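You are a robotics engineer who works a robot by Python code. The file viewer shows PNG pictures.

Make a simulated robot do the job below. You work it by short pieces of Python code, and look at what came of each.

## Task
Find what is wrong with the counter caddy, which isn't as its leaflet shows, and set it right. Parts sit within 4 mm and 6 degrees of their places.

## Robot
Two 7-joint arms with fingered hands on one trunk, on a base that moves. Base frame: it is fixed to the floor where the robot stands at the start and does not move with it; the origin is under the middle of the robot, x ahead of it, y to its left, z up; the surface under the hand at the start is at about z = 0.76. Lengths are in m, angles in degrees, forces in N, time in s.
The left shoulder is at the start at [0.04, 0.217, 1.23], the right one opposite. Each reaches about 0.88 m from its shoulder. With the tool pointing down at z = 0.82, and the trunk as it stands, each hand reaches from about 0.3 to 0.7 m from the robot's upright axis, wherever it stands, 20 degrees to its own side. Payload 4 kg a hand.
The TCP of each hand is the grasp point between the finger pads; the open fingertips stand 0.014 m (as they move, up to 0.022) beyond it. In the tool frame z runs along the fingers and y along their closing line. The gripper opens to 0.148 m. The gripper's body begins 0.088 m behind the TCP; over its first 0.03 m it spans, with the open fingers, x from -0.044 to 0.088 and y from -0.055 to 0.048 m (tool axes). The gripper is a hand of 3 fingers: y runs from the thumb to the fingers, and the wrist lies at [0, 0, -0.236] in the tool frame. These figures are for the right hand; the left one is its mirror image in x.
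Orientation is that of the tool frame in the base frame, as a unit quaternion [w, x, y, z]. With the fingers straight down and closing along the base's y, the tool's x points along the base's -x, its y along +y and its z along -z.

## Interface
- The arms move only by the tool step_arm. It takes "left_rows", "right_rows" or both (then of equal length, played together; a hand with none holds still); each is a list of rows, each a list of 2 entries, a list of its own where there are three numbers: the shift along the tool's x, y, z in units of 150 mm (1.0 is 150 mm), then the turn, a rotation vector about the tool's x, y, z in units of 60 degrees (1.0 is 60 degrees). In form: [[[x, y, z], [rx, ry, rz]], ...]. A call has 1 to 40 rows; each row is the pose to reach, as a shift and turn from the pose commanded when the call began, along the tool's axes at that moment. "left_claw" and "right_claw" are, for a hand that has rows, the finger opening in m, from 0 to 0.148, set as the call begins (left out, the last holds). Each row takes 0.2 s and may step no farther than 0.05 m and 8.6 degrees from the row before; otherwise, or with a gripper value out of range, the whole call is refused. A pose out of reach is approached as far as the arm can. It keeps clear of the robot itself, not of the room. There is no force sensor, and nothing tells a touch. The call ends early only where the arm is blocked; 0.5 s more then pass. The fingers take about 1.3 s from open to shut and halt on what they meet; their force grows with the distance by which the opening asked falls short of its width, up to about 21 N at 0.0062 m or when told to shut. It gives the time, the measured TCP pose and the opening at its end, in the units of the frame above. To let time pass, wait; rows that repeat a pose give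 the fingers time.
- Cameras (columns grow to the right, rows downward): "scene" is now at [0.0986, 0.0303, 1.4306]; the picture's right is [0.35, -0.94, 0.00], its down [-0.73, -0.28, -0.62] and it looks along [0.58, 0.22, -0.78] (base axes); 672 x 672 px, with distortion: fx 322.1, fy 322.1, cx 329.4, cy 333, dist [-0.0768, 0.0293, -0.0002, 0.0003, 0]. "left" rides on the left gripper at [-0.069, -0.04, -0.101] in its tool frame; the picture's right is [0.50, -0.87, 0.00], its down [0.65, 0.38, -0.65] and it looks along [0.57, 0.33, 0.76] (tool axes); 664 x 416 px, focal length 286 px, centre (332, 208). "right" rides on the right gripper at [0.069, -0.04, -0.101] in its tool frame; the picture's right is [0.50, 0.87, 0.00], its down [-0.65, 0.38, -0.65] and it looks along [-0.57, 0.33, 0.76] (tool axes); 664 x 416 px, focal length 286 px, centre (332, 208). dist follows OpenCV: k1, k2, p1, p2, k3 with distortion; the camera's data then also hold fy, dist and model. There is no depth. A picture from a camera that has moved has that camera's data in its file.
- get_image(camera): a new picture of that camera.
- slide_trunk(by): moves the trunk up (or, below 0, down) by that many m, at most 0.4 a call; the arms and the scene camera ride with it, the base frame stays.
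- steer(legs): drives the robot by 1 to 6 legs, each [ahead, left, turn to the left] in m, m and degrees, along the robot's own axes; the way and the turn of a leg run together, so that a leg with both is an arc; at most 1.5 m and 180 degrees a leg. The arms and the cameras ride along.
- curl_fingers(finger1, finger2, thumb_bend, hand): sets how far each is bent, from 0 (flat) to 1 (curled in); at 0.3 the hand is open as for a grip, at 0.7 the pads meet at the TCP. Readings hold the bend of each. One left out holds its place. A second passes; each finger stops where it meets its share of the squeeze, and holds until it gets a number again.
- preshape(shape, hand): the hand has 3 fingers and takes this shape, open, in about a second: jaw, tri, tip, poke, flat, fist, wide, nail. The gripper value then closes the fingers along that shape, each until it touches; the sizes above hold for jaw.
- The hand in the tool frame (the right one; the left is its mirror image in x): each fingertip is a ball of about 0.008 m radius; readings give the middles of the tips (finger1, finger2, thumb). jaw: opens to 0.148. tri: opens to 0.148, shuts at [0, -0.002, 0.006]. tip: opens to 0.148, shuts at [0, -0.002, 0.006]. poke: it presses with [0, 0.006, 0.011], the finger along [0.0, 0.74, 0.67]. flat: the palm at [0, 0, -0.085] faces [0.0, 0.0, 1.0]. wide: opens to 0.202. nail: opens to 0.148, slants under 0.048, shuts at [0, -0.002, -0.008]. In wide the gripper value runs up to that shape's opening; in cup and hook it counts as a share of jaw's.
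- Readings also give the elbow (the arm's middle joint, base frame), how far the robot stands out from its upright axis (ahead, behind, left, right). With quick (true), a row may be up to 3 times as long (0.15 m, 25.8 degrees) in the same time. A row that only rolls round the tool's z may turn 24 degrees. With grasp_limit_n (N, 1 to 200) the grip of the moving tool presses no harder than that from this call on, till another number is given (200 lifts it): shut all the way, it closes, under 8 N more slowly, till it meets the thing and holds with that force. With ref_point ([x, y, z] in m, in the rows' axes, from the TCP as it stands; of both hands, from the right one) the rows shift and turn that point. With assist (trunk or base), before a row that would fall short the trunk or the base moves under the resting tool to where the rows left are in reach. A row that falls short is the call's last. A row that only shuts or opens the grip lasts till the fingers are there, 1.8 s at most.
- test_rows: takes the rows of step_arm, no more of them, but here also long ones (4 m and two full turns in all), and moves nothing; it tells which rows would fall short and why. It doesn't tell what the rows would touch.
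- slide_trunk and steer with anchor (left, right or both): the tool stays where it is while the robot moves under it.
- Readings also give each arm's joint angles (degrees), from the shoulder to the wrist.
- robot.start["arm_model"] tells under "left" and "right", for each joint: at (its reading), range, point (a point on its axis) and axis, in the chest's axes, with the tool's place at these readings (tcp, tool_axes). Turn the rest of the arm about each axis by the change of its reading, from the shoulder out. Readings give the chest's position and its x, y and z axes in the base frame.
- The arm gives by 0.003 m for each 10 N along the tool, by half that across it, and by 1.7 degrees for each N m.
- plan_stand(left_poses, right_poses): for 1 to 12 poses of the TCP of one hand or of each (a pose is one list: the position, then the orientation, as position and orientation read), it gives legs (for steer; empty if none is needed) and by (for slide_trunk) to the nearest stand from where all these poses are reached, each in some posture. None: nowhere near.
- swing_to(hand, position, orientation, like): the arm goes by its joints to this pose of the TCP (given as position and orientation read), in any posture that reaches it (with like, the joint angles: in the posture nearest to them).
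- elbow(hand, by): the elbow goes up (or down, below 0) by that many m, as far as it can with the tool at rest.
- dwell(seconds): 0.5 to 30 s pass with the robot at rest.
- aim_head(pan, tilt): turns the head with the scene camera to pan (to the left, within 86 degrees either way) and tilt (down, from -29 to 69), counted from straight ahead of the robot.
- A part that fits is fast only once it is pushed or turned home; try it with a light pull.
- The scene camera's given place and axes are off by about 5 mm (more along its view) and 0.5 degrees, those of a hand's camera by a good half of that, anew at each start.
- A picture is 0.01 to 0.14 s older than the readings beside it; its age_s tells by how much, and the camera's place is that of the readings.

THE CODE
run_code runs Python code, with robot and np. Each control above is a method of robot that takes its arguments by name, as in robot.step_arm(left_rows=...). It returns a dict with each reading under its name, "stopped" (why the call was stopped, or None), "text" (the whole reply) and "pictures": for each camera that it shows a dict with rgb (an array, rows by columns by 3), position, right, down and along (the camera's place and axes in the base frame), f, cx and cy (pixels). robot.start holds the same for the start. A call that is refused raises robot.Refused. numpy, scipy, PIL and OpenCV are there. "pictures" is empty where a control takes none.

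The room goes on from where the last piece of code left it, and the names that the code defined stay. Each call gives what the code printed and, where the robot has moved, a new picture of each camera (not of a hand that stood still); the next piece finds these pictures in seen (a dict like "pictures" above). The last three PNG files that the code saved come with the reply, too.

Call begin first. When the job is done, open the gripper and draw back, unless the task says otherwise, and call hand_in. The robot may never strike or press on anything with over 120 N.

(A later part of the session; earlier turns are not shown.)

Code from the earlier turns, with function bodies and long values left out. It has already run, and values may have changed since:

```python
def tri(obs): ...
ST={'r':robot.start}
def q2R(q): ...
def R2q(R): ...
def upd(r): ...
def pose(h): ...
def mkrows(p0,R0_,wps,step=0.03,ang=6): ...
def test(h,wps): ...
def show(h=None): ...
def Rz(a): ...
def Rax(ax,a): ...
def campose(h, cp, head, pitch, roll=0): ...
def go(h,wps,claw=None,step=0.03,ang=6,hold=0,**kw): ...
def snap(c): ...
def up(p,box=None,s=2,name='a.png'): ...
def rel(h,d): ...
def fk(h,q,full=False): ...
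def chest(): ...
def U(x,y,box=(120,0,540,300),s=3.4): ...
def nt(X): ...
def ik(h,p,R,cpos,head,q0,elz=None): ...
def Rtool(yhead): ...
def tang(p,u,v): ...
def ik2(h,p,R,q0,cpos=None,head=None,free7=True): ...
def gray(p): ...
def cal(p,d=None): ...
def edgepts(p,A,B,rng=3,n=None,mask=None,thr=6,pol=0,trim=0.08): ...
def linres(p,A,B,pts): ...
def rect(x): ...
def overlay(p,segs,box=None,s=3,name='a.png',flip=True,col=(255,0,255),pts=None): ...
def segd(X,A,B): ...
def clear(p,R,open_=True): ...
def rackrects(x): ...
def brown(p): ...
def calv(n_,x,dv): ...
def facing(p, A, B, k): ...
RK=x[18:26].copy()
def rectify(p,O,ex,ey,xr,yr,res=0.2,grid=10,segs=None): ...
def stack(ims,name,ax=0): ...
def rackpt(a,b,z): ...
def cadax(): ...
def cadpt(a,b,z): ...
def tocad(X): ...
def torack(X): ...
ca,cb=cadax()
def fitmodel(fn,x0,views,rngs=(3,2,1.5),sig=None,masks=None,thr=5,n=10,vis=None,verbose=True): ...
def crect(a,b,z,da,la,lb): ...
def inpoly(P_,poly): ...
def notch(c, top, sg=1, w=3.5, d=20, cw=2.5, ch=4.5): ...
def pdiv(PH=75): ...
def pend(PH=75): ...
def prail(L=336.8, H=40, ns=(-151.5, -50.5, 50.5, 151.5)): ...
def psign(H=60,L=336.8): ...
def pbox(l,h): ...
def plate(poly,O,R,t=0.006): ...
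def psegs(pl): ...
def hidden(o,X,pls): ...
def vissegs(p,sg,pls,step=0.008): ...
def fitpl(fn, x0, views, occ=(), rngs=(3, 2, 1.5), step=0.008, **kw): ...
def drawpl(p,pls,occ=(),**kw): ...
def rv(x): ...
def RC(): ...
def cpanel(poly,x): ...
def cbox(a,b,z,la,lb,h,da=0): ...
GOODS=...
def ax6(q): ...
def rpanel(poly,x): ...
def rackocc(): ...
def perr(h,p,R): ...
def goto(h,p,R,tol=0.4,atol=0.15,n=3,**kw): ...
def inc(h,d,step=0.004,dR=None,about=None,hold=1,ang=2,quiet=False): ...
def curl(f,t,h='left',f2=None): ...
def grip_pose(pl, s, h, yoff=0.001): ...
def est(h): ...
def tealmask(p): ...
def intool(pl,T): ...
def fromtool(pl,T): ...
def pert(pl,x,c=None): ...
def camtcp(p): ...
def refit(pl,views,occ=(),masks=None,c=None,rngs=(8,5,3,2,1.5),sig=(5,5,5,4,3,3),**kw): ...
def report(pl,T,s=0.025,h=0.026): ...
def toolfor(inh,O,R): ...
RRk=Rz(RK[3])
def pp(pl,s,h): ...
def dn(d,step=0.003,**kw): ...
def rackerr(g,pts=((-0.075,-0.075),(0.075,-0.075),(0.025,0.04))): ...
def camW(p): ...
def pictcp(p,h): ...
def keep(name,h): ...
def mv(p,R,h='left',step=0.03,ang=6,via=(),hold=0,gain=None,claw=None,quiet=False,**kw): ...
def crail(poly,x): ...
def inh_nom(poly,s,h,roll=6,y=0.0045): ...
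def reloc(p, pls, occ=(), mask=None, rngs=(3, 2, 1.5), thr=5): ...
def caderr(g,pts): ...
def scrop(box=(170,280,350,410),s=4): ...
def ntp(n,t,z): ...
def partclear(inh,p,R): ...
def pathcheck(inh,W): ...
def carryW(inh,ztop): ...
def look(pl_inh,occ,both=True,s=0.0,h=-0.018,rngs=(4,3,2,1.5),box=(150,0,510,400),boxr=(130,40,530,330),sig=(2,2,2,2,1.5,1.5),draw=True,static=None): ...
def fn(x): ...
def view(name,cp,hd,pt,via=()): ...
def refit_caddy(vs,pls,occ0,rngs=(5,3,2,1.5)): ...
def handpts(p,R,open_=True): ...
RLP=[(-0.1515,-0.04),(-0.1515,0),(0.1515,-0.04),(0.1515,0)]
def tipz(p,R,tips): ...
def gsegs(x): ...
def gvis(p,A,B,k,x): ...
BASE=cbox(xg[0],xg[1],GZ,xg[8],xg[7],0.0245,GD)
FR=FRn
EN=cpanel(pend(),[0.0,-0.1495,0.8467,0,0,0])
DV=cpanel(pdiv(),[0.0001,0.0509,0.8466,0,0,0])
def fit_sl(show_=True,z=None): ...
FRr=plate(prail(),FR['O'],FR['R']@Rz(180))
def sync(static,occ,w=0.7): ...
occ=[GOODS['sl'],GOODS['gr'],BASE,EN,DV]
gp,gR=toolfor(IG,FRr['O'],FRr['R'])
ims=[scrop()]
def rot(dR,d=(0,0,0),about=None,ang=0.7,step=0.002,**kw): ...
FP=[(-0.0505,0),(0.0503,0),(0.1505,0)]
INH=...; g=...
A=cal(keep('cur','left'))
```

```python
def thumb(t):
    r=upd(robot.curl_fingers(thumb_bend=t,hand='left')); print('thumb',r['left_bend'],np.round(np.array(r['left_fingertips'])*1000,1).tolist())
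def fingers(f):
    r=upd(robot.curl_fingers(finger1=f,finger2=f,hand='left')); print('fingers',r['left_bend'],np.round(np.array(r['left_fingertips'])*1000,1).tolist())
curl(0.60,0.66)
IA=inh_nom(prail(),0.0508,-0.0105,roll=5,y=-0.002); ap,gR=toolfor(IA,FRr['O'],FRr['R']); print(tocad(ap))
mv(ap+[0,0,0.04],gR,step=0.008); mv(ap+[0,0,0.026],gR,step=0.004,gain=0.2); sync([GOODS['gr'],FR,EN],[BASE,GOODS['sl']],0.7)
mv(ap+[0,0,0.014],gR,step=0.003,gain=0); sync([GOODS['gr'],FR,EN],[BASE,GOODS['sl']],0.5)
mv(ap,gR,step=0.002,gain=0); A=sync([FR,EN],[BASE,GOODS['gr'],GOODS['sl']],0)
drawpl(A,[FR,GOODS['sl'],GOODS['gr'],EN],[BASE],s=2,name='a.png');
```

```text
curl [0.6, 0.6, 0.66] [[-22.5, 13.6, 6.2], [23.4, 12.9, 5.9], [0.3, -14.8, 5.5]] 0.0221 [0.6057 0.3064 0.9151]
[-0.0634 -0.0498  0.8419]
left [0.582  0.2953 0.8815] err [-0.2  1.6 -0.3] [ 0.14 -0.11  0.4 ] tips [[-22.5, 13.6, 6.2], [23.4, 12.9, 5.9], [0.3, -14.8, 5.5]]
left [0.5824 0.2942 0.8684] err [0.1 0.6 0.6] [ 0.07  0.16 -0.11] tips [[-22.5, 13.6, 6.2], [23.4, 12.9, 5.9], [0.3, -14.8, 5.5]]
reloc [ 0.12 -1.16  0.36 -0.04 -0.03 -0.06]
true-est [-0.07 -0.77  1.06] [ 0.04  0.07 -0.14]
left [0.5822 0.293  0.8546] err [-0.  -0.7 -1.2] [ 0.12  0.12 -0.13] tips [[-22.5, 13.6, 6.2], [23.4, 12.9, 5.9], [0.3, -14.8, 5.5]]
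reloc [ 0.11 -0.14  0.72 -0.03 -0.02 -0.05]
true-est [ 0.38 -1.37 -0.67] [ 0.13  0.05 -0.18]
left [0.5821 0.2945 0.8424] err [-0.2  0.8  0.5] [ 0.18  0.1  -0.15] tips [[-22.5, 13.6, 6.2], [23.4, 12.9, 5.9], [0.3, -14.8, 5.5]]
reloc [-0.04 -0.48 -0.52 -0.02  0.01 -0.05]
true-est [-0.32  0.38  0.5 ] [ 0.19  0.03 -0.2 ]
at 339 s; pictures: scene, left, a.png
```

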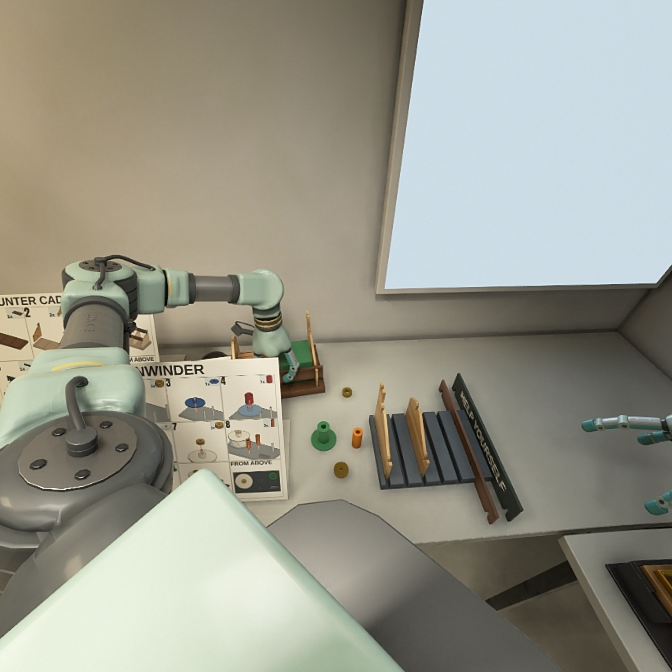

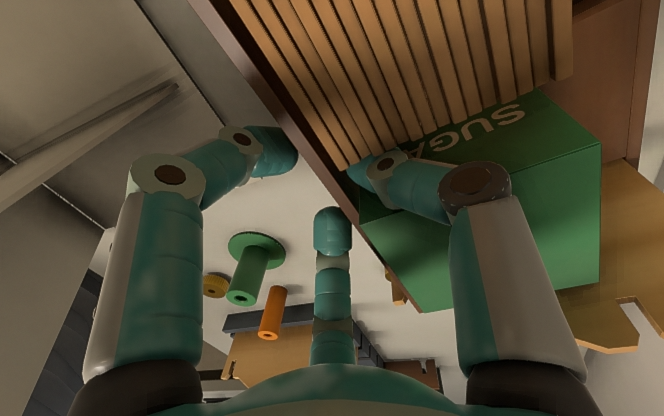

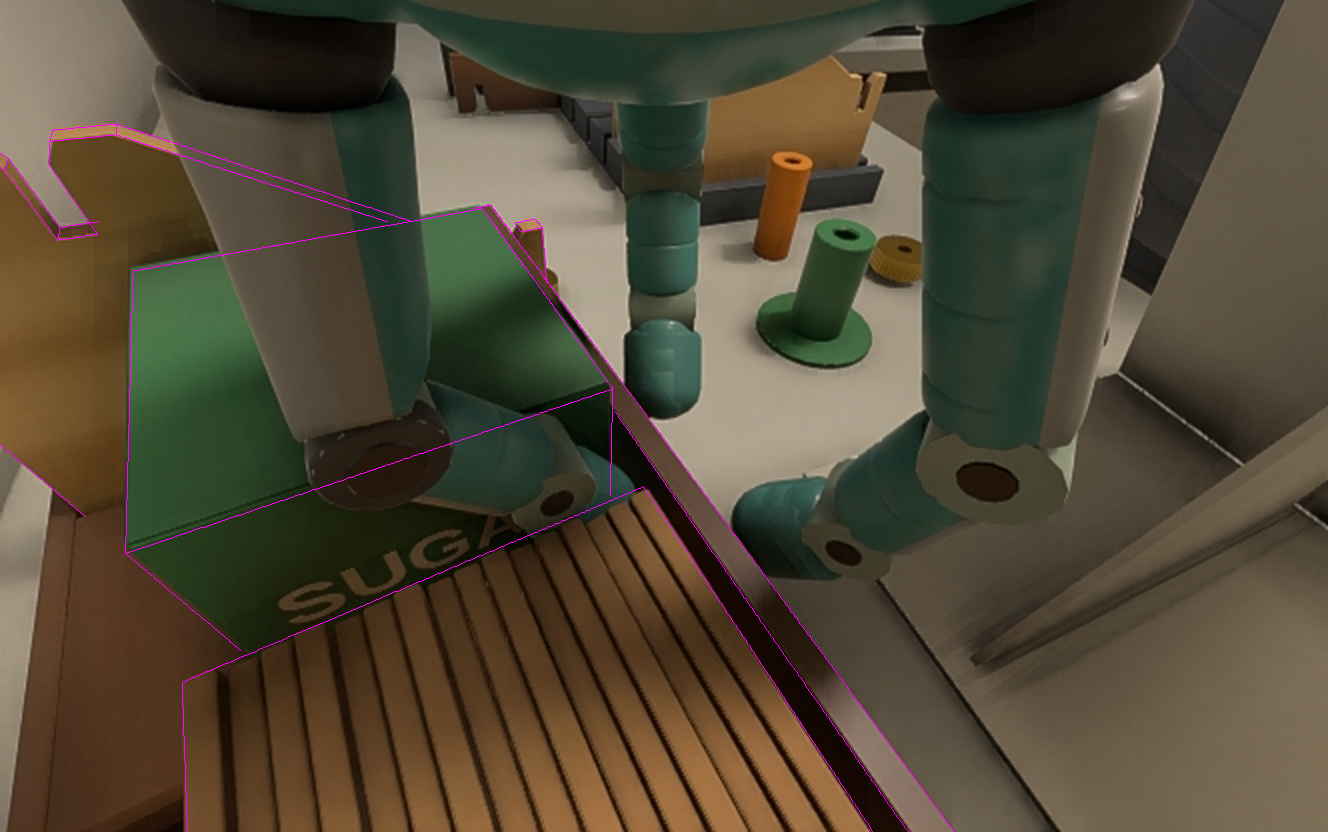

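```python
fingers(0.648); thumb(0.685)
dn(0.0013*ca,gain=0); thumb(0.705)
dn(0.0013*ca,gain=0); thumb(0.725)
dn(0.001*ca,gain=0); thumb(0.74)
A=cal(keep('cur','left')); drawpl(A,[FR,GOODS['sl'],GOODS['gr'],EN],[BASE],s=2,name='a.png');
```

```text
fingers [0.64, 0.64, 0.66] [[-17.6, 10.3, 5.8], [17.1, 9.0, 5.7], [0.3, -14.8, 5.5]]
thumb [0.64, 0.64, 0.68] [[-16.0, 9.5, 5.8], [17.1, 9.0, 5.7], [-0.2, -11.6, 6.2]]
left [0.5826 0.2949 0.8419] err [-0.8  0.7  0.1] [ 0.16  0.15 -0.18] tips [[-16.0, 9.5, 5.8], [16.8, 9.8, 5.9], [-0.2, -11.6, 6.2]]
thumb [0.64, 0.64, 0.69] [[-17.1, 10.4, 5.8], [16.8, 9.8, 5.9], [-0.1, -8.5, 5.8]]
left [0.5851 0.2957 0.8411] err [ 0.5  0.9 -0.8] [ 0.06  0.12 -0.1 ] tips [[-17.5, 9.0, 5.4], [16.4, 8.7, 5.4], [0.6, -7.8, 5.3]]
thumb [0.63, 0.63, 0.7] [[-17.1, 11.6, 5.7], [17.0, 12.0, 6.6], [0.0, -5.3, 4.9]]
left [0.585  0.296  0.8425] err [-0.5  0.8  0.6] [ 0.11  0.29 -0.18] tips [[-16.0, 8.8, 6.6], [16.5, 9.9, 6.0], [-0.5, -8.3, 4.6]]
thumb [0.63, 0.63, 0.72] [[-17.3, 13.2, 5.5], [17.0, 13.4, 6.2], [-0.2, -3.0, 2.3]]
at 347 s; pictures: scene, left, a.png
```

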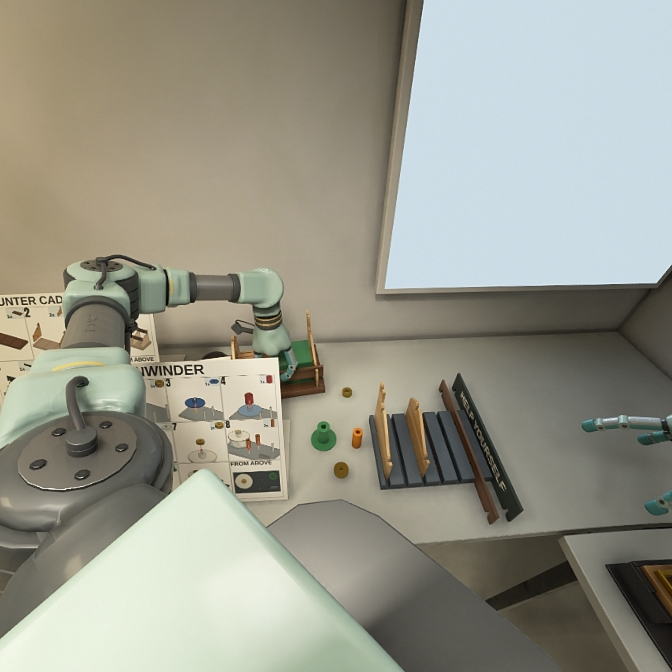

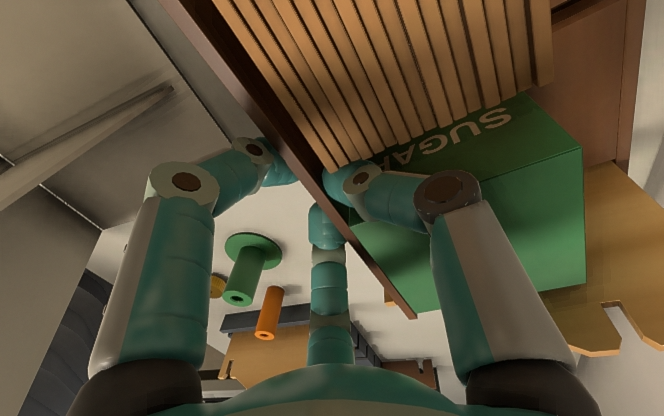

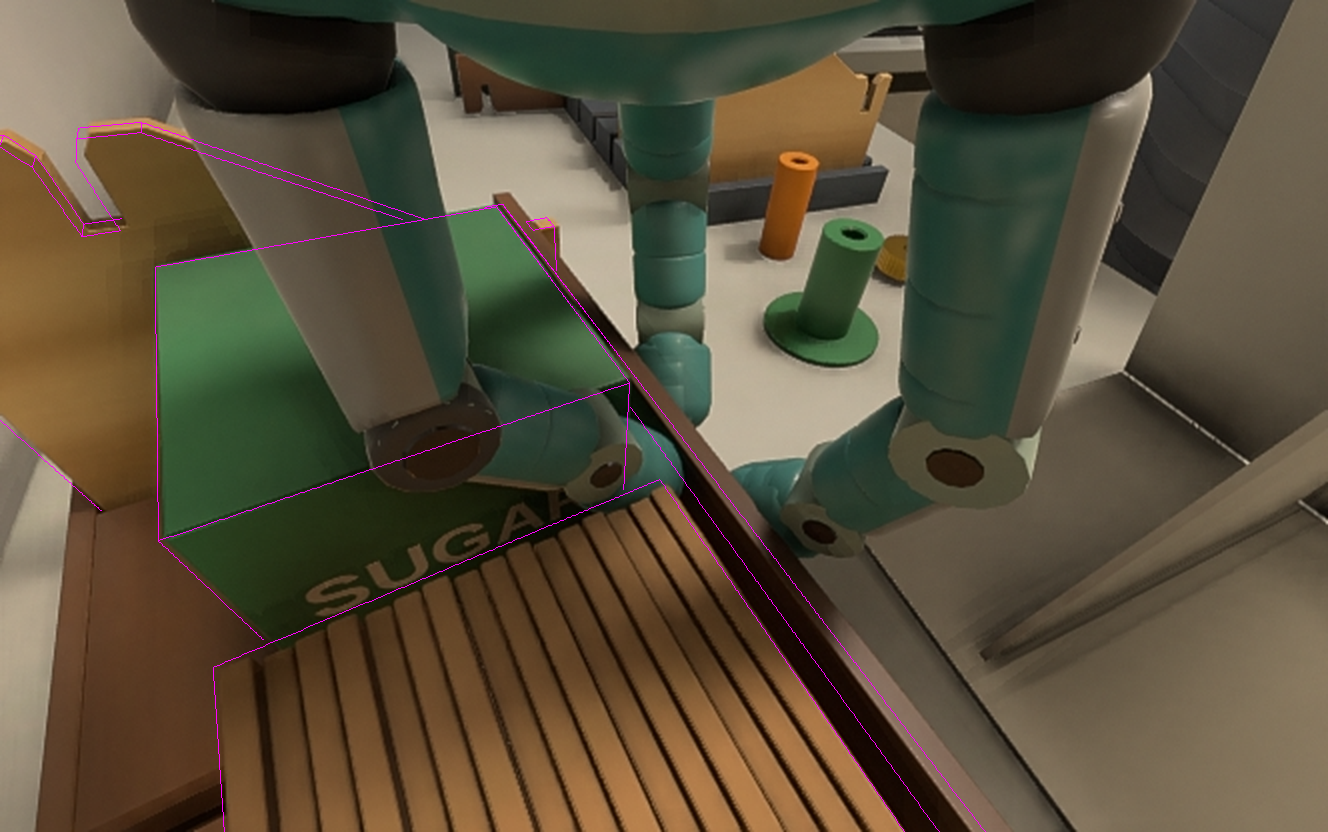

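```python
occ=[GOODS['sl'],GOODS['gr'],BASE,EN,DV]
I0=inh_nom(prail(),0.0508,-0.0085,roll=9,y=0.004)
g,INH=look(I0,occ,both=False,s=0.0508,h=-0.0085,draw=False,sig=(0.7,1,1,2,1,1)); caderr(g,FP); print(np.degrees(RC().T@g['R'][:,2]))
I1=inh_nom(prail(),0.0508,-0.0085,roll=10.3,y=0.004)
tp,tR=toolfor(I1,cadpt(-0.0618,0.001,0.8475),FRr['R']); print(tocad(tp),tocad(est('left')[0]))
mv(tp,tR,step=0.001,ang=1,hold=1,gain=0.3)
g,INH=look(I1,occ,both=False,s=0.0508,h=-0.0085,draw=False,sig=(0.7,1,1,2,1,1)); caderr(g,FP); print(np.degrees(RC().T@g['R'][:,2]))
drawpl(ST['A'],[g,GOODS['sl'],GOODS['gr'],EN],[BASE],s=2,name='a.png');
```

```text
fit [-0.2257 -1.9892  0.1093  1.6516  0.1394 -0.332 ] 
  sd [0.6825 0.4527 0.6942 0.9052 0.3548 0.2429] med 0.17 n 78 in 0.88
grip point in tool mm [-0.3  5.8  6.3] rot [10.65 -0.17  0.32]
[array([-65.8,  52.4, 845.7]), array([-66.8, -48.4, 845.3]), array([ -67.9, -148.6,  844.9])]
[-5.4529 -0.1695 57.0355]
[-0.0569 -0.0498  0.8442] [-0.0598 -0.0498  0.8419]
left [0.5865 0.296  0.8445] err [-1.6 -0.5  0.4] [ 0.05 -0.33  0.17] tips [[-17.3, 9.5, 6.9], [16.9, 9.8, 6.5], [0.2, -5.3, 4.3]]
fit [-0.1965  0.9391 -1.7209  1.4397 -0.2586 -1.1746] 
  sd [0.6862 0.4495 0.7158 1.0142 0.3719 0.2541] med 0.15 n 57 in 0.95
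grip point in tool mm [-0.3  2.6  7.6] rot [11.74  0.15  1.2 ]
[array([-60.5,  52. , 845.2]), array([-62.5, -48.8, 845.8]), array([ -64.4, -149. ,  846.4])]
[-1.7581  0.3697 57.2676]
at 349 s; pictures: scene, left, a.png
```

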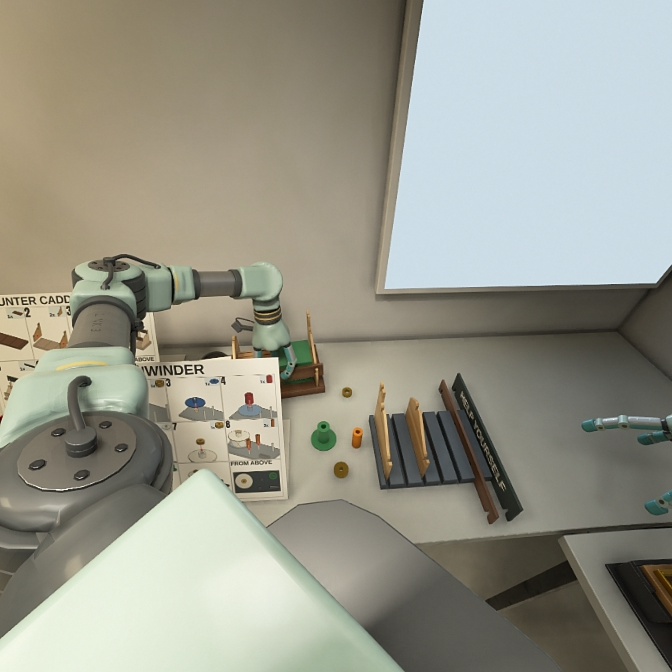

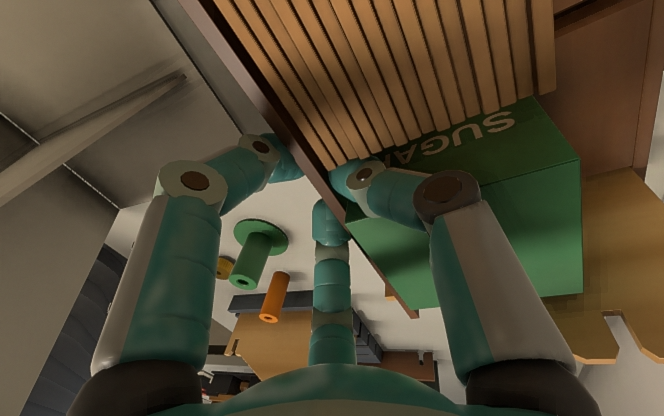

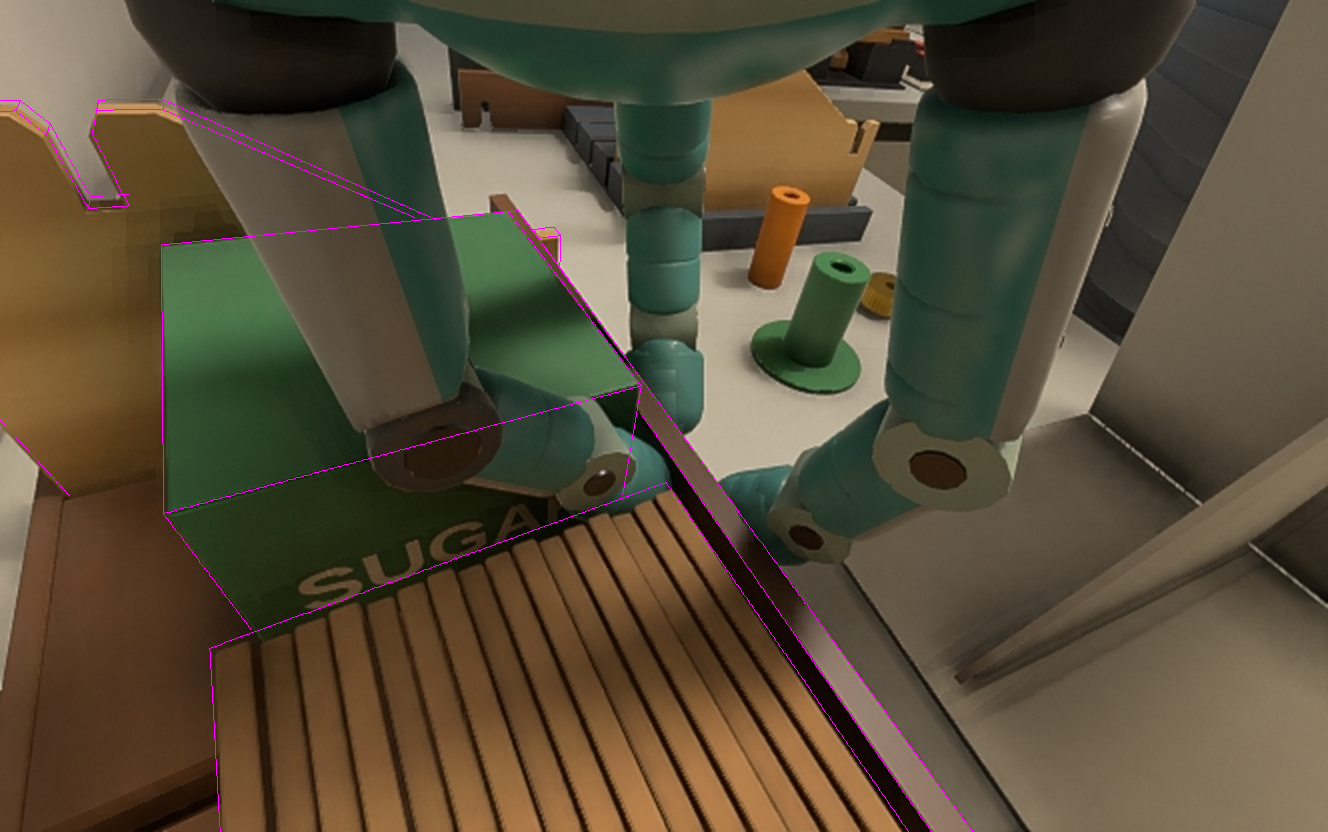

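```python
def railfit(I,occ,s,h,pitches=(-2,0,2,4)):
    A=cal(keep('cur','left')); ms=[tealmask(A)]; best=None
    for dp in pitches:
        g0=fromtool(I,A['tcp']); g0=pert(g0,[0,0,0,0,-dp,0],A['tcp'][0])
        g=refit(g0,[A],occ,ms,c=A['tcp'][0],rngs=(4,2.5,1.5),sig=(0.7,1,0.7,2,2,1),verbose=False); n=len(ST['fitpts'][0])
        if best is None or n>best[0]: best=(n,g)
    g=best[1]; report(g,A['tcp'],s,h); ST['A']=A; print('n',best[0]); return g,intool(g,A['tcp'])
g,INH=railfit(I1,occ,0.0508,-0.0085); caderr(g,FP)
rot(Rax(ca,2),gain=0)
g,INH=railfit(I1,occ,0.0508,-0.0085); caderr(g,FP)
drawpl(ST['A'],[g,GOODS['sl'],GOODS['gr'],EN],[BASE],s=2,name='a.png');
```

```text
grip point in tool mm [0.3 2.2 6.5] rot [11.21  2.68 -0.16]
n 59
[array([-62.6,  51.7, 842. ]), array([-61.8, -49. , 846.8]), array([ -61.1, -149.1,  851.6])]
left [0.5874 0.2962 0.8444] err [-0.3  0.1  0.1] [-0.38  0.05  0.03] tips [[-17.3, 9.5, 6.9], [16.6, 10.6, 6.8], [0.2, -5.3, 4.3]]
grip point in tool mm [0.4 2.3 6.3] rot [11.3   3.85 -0.02]
n 49
[array([-60.9,  51.7, 842.8]), array([-60.3, -49. , 846.7]), array([ -59.7, -149.2,  850.5])]
at 350 s; pictures: scene, a.png
```

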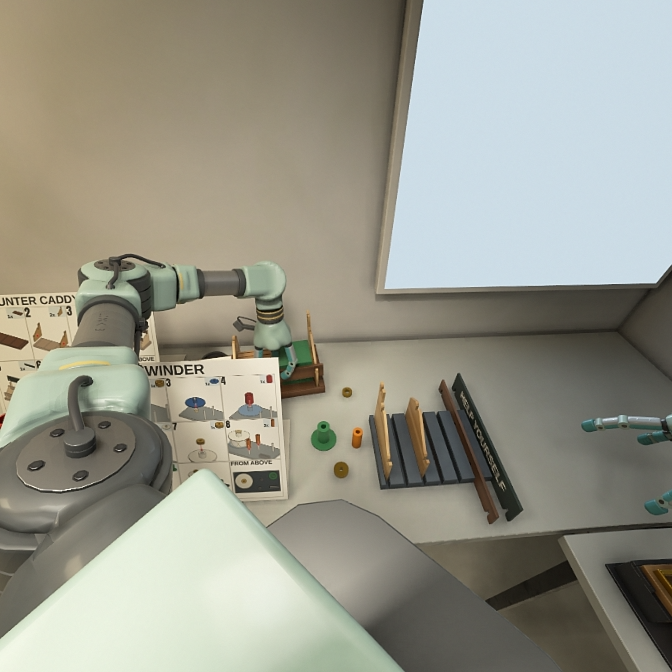

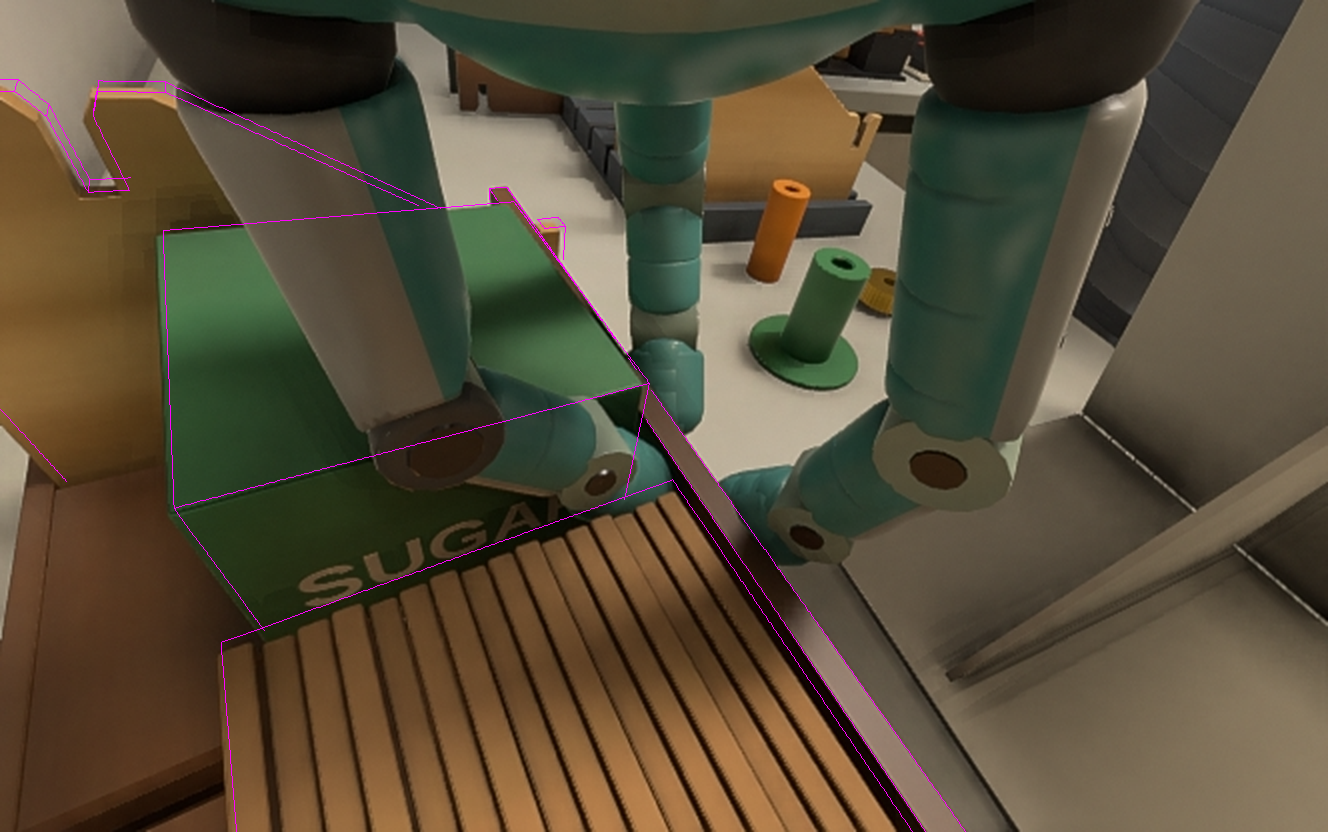

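```python
I2=inh_nom(prail(),0.0508,-0.012,roll=10.5,y=0.003)
rot(Rax(ca,2.5),gain=0)
g,INH=railfit(I2,occ,0.0508,-0.012,(2,4,6)); caderr(g,FP)
dn([0,0,0.003],step=0.001,gain=0)
g,INH=railfit(I2,occ,0.0508,-0.012,(2,4,6,8)); caderr(g,FP)
drawpl(ST['A'],[g,GOODS['sl'],GOODS['gr'],EN],[BASE],s=2,name='a.png'); scrop().save('b.png')
```

```text
left [0.5875 0.2959 0.8442] err [-0.4 -0.  -0.1] [-0.15 -0.06 -0.06] tips [[-17.2, 13.7, 6.4], [16.9, 11.9, 6.8], [-0.1, -4.2, 2.5]]
grip point in tool mm [0.4 3.1 6.7] rot [15.62  3.83 -0.07]
n 56
[array([-64. ,  51.8, 851.9]), array([-63.8, -49. , 851.1]), array([ -63.5, -149.2,  850.2])]
left [0.5884 0.2956 0.8464] err [ 0.6 -0.3 -0.8] [-0.11 -0.12  0.03] tips [[-17.2, 13.7, 6.4], [16.9, 11.9, 6.8], [-0.1, -4.2, 2.5]]
grip point in tool mm [0.4 3.  6.8] rot [15.71  3.8   0.07]
n 60
[array([-61.9,  50.3, 853.4]), array([-61.8, -50.5, 852.5]), array([ -61.6, -150.7,  851.6])]
at 353 s; pictures: scene, a.png, b.png
```

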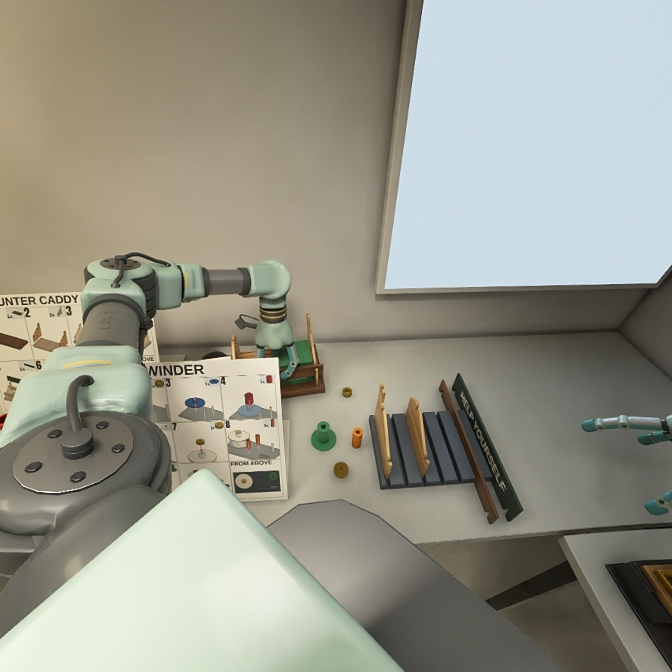

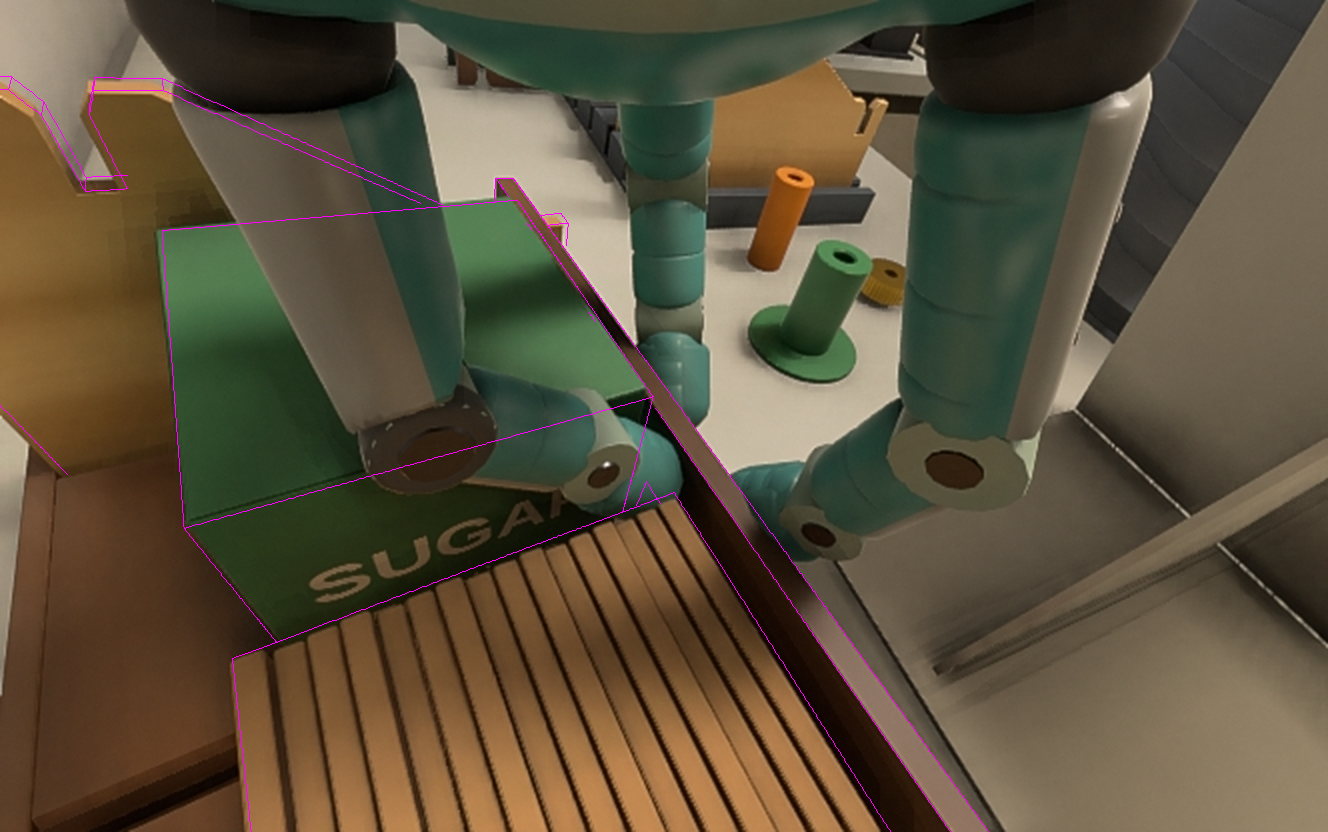

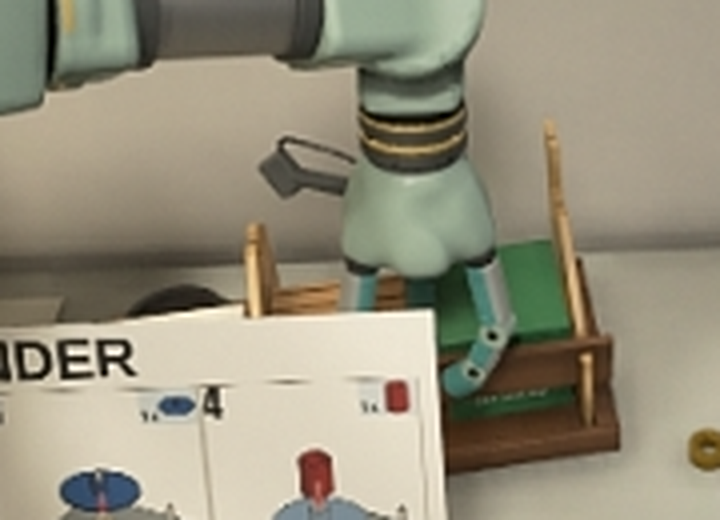

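```python
ims=[scrop()]
dn([0,0,0.009],step=0.0015,gain=0)
g,INH=railfit(INH,occ,0.0508,-0.012,(0,)); caderr(g,FP); print(np.degrees(RC().T@g['R'][:,2]))
drawpl(ST['A'],[g,GOODS['sl'],GOODS['gr'],EN],[BASE],s=2,name='a.png'); stack(ims+[scrop()],'b.png',1)
```

```text
left [0.5885 0.296  0.8559] err [ 0.7  0.1 -0.4] [-0.12 -0.07 -0.06] tips [[-17.2, 13.7, 6.4], [16.9, 11.9, 6.8], [-0.1, -4.2, 2.5]]
grip point in tool mm [-0.8  3.2  7.2] rot [15.15  4.05  0.02]
n 83
[array([-62.9,  52.3, 862.6]), array([-62.7, -48.5, 862.1]), array([ -62.6, -148.7,  861.7])]
[-5.0162 -0.2825 57.0751]
at 355 s; pictures: scene, left, a.png, b.png
```

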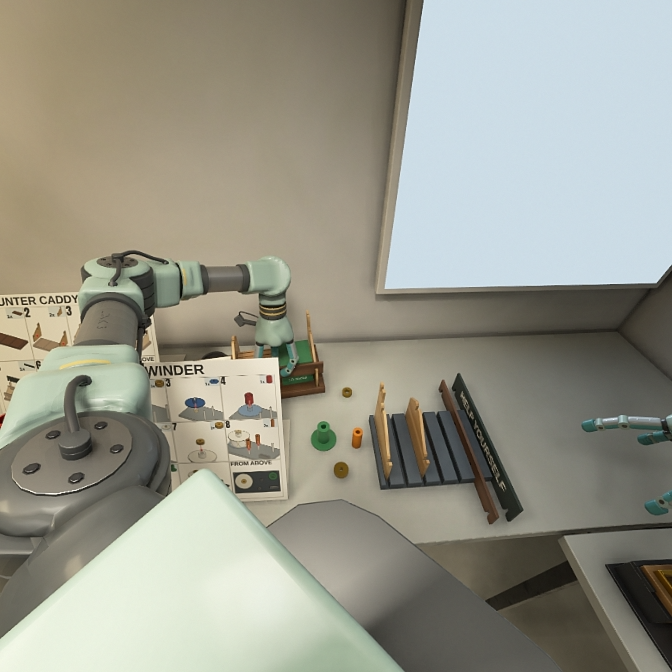

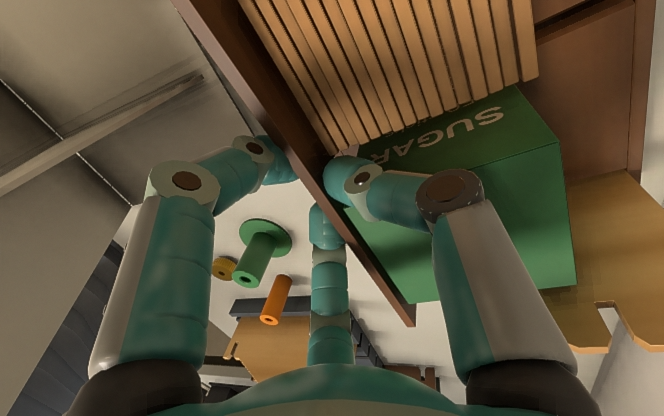

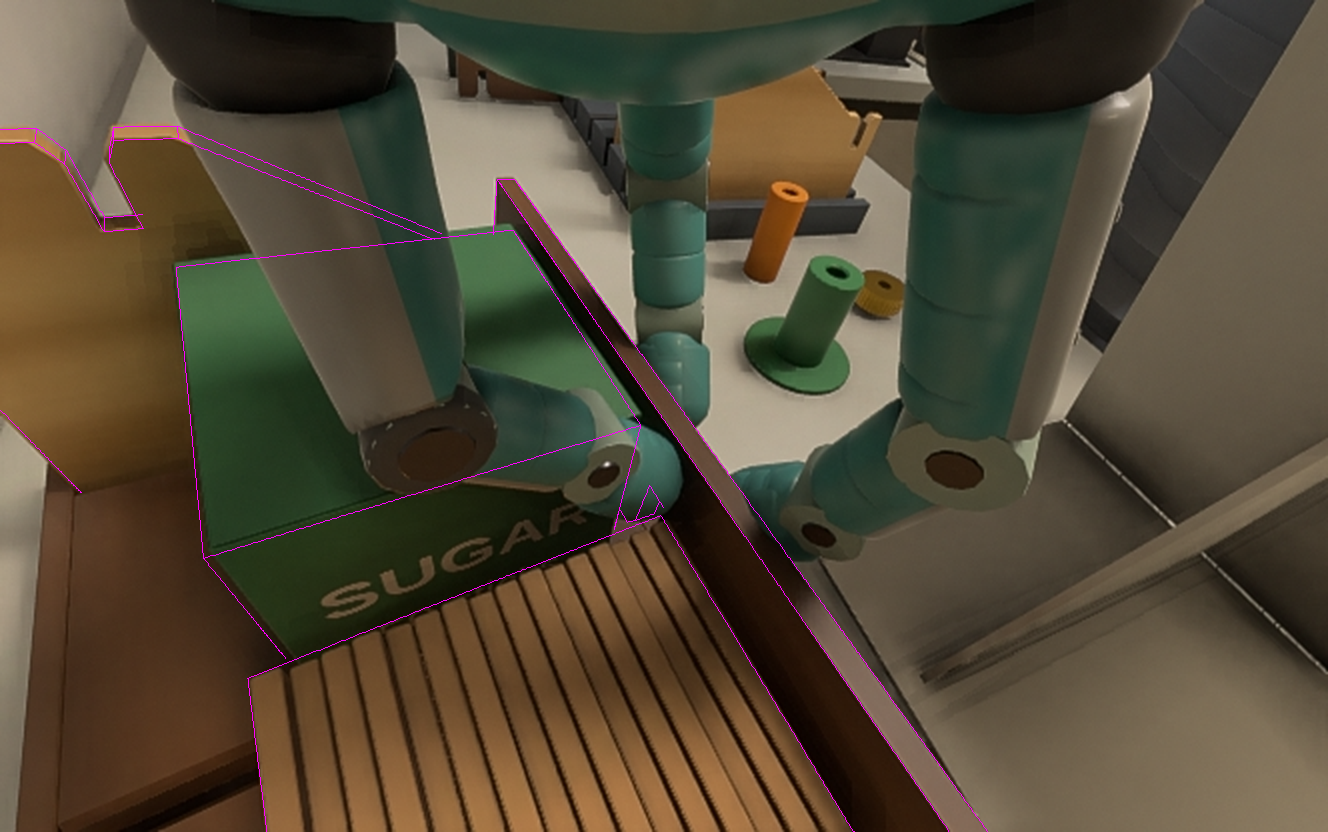

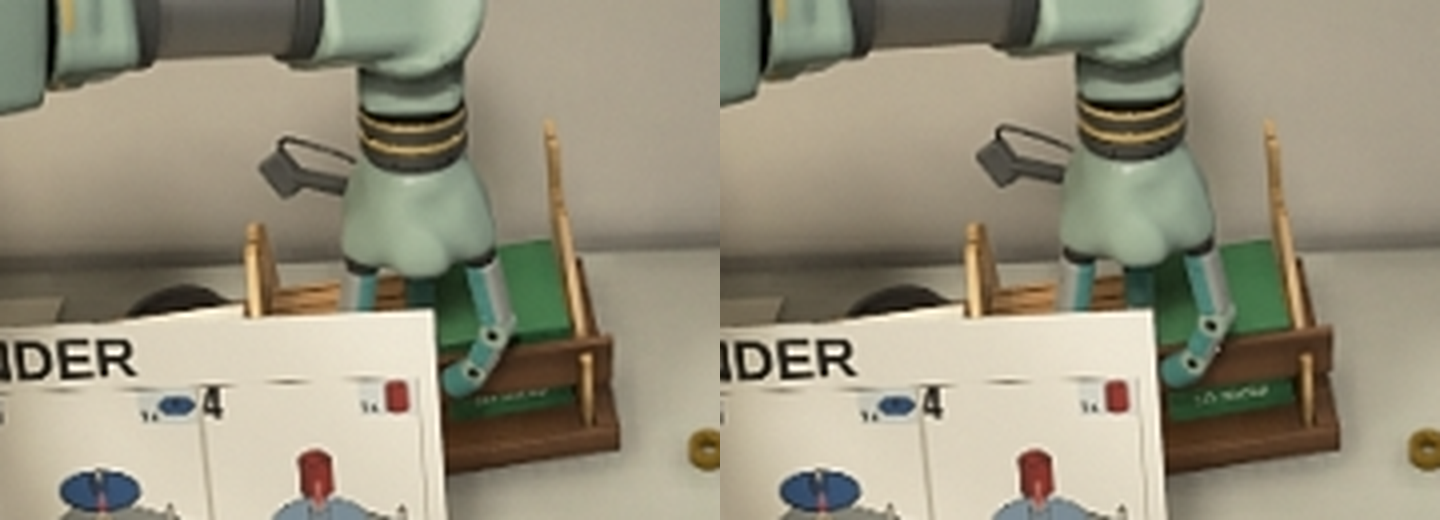

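```python
rot(Rax(cb,4),about=pp(g,0.05,-0.024),d=-0.001*ca,gain=0)
dn([0,0,0.014],step=0.002,gain=0)
g,INH=railfit(INH,occ,0.0508,-0.012,(0,)); caderr(g,FP); print(np.degrees(RC().T@g['R'][:,2]))
dn([0,0,0.02],step=0.003,gain=0)
g,INH=railfit(INH,occ,0.0508,-0.012,(0,)); caderr(g,FP); print(np.degrees(RC().T@g['R'][:,2]))
drawpl(ST['A'],[g,GOODS['sl'],GOODS['gr'],EN],[BASE],s=2,name='a.png'); scrop().save('b.png')
```

```text
left [0.5879 0.2968 0.8558] err [-0.2  0.8 -0.2] [ 0.05 -0.18  0.05] tips [[-17.2, 13.7, 6.4], [16.9, 11.9, 6.8], [-0.1, -4.2, 2.5]]
left [0.5884 0.2955 0.8693] err [ 0.4 -0.5 -0.7] [-0.14 -0.21  0.13] tips [[-17.2, 13.7, 6.4], [16.9, 11.9, 6.8], [-0.5, -3.9, 2.2]]
grip point in tool mm [-0.7  3.5  7.7] rot [15.48  4.32 -0.05]
n 87
[array([-62.1,  51.3, 875. ]), array([-61.5, -49.5, 875.1]), array([ -61. , -149.7,  875.1])]
[-1.4632  0.0313 57.2771]
left [0.5868 0.2965 0.8903] err [-1.2  0.5  0.3] [-0.09 -0.1   0.06] tips [[-17.2, 13.7, 6.4], [16.9, 11.9, 6.8], [-0.5, -3.9, 2.2]]
grip point in tool mm [-0.5  3.8  7.9] rot [14.43  4.51 -0.08]
n 121
[array([-64.9,  53.5, 895.9]), array([-64.3, -47.3, 896.1]), array([ -63.7, -147.5,  896.3])]
[-0.3365  0.1361 57.2946]
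at 360 s; pictures: scene, left, a.png, b.png
```

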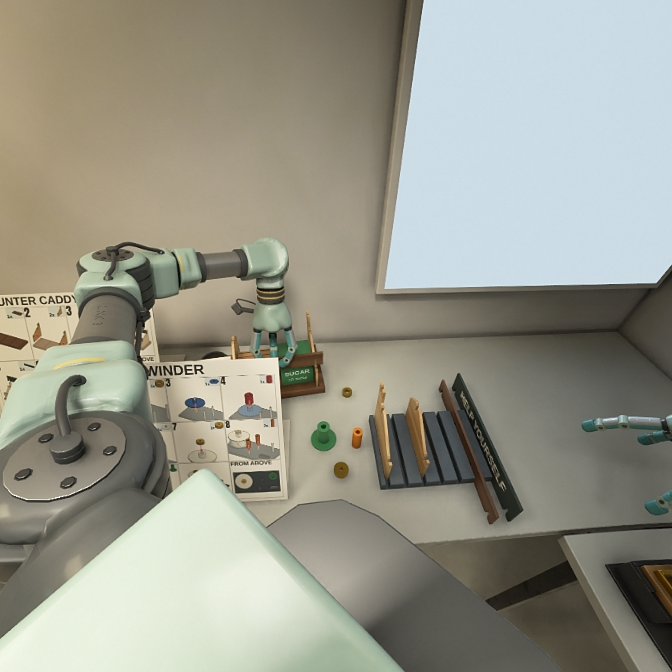

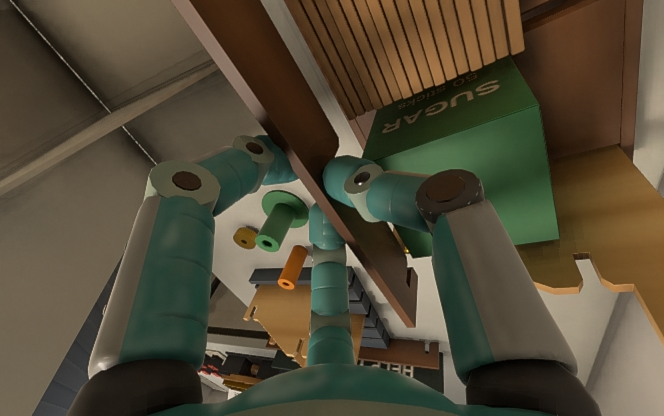

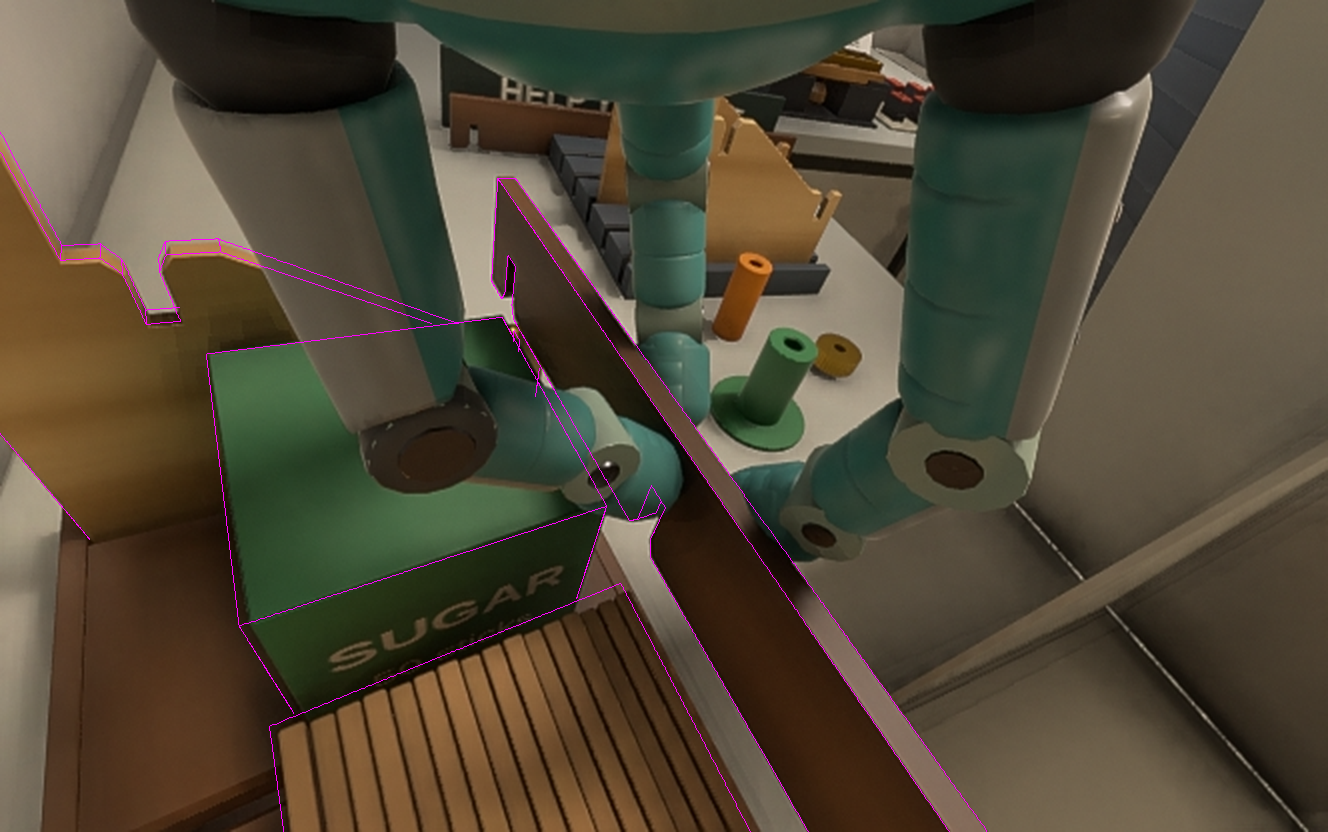

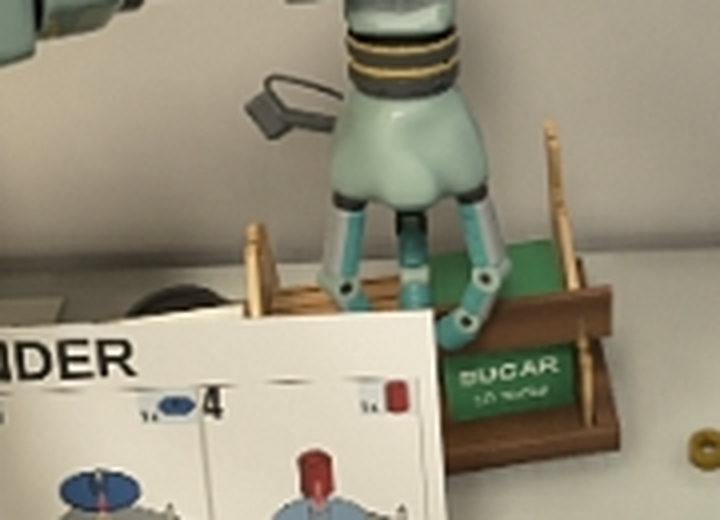

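```python
dn([0,0,0.085]+0.025*ca,step=0.012)
W=[toolfor(INH,ntp(0.665,0.08,0.99),Rz(-71)),toolfor(INH,ntp(0.62,-0.16,0.99),Rz(-68)),toolfor(INH,ntp(0.55,-0.24,0.99),Rz(-20)),toolfor(INH,rackpt(0.048,-RK[5],0.98),RRk)]
pathcheck(INH,W); test('left',W+[toolfor(INH,rackpt(0.048,-RK[5],0.81),RRk)])
```

```text
left [0.6108 0.3058 0.976 ] err [ 0.3 -1.1  1. ] [-0.05 -0.19  0.13] tips [[-17.2, 13.7, 6.4], [16.9, 11.9, 6.8], [-0.5, -3.9, 2.2]]
part leaf/wall/zmin, hand leaf/wall [0.104 0.15  0.942 0.121 0.056]
part leaf/wall/zmin, hand leaf/wall [0.107 0.136 0.95  0.119 0.04 ]
part leaf/wall/zmin, hand leaf/wall [0.093 0.114 0.95  0.215 0.062]
part leaf/wall/zmin, hand leaf/wall [0.241 0.108 0.94  0.219 0.111]
every row is in reach
left fingertips at the last pose, as now bent (base frame): [[0.614, -0.112, 0.803], [0.646, -0.101, 0.8], [0.626, -0.092, 0.801]]
at 362 s; pictures: scene, left
```

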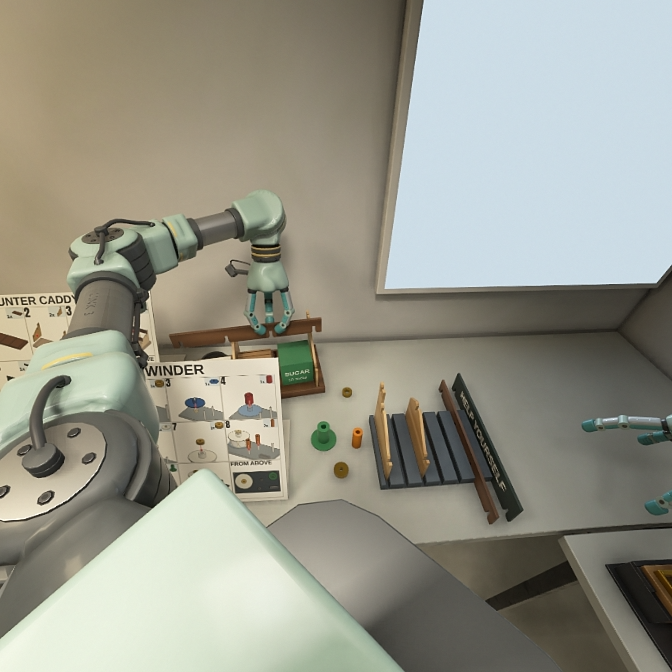

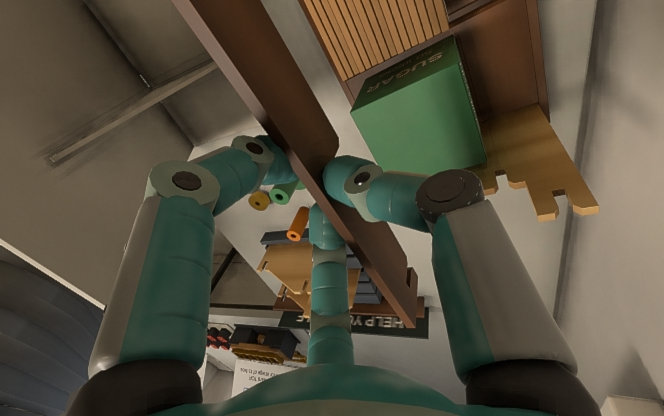

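```python
import inspect
mv(*W[1],via=W[:1],step=0.025,ang=4)
mv(*W[3],via=W[2:3],step=0.025,ang=4)
g=fromtool(INH,est('left')); print(g['O'], torack(g['O']))
```

```text
left [0.663  0.0019 0.9826] err [-0.2  0.6 -2. ] [ 0.24 -0.05 -0.08] tips [[-17.2, 13.7, 6.4], [16.9, 11.9, 6.8], [-0.5, -3.9, 2.2]]
left [ 0.6259 -0.0955  0.9745] err [-2.  -0.4 -0.1] [-0.06  0.19 -0.25] tips [[-17.2, 12.5, 6.2], [16.9, 11.9, 6.8], [-0.5, -3.9, 2.2]]
[ 0.5786 -0.1169  0.9801] [ 0.0462 -0.0377  0.9801]
at 372 s; pictures: scene, left
```

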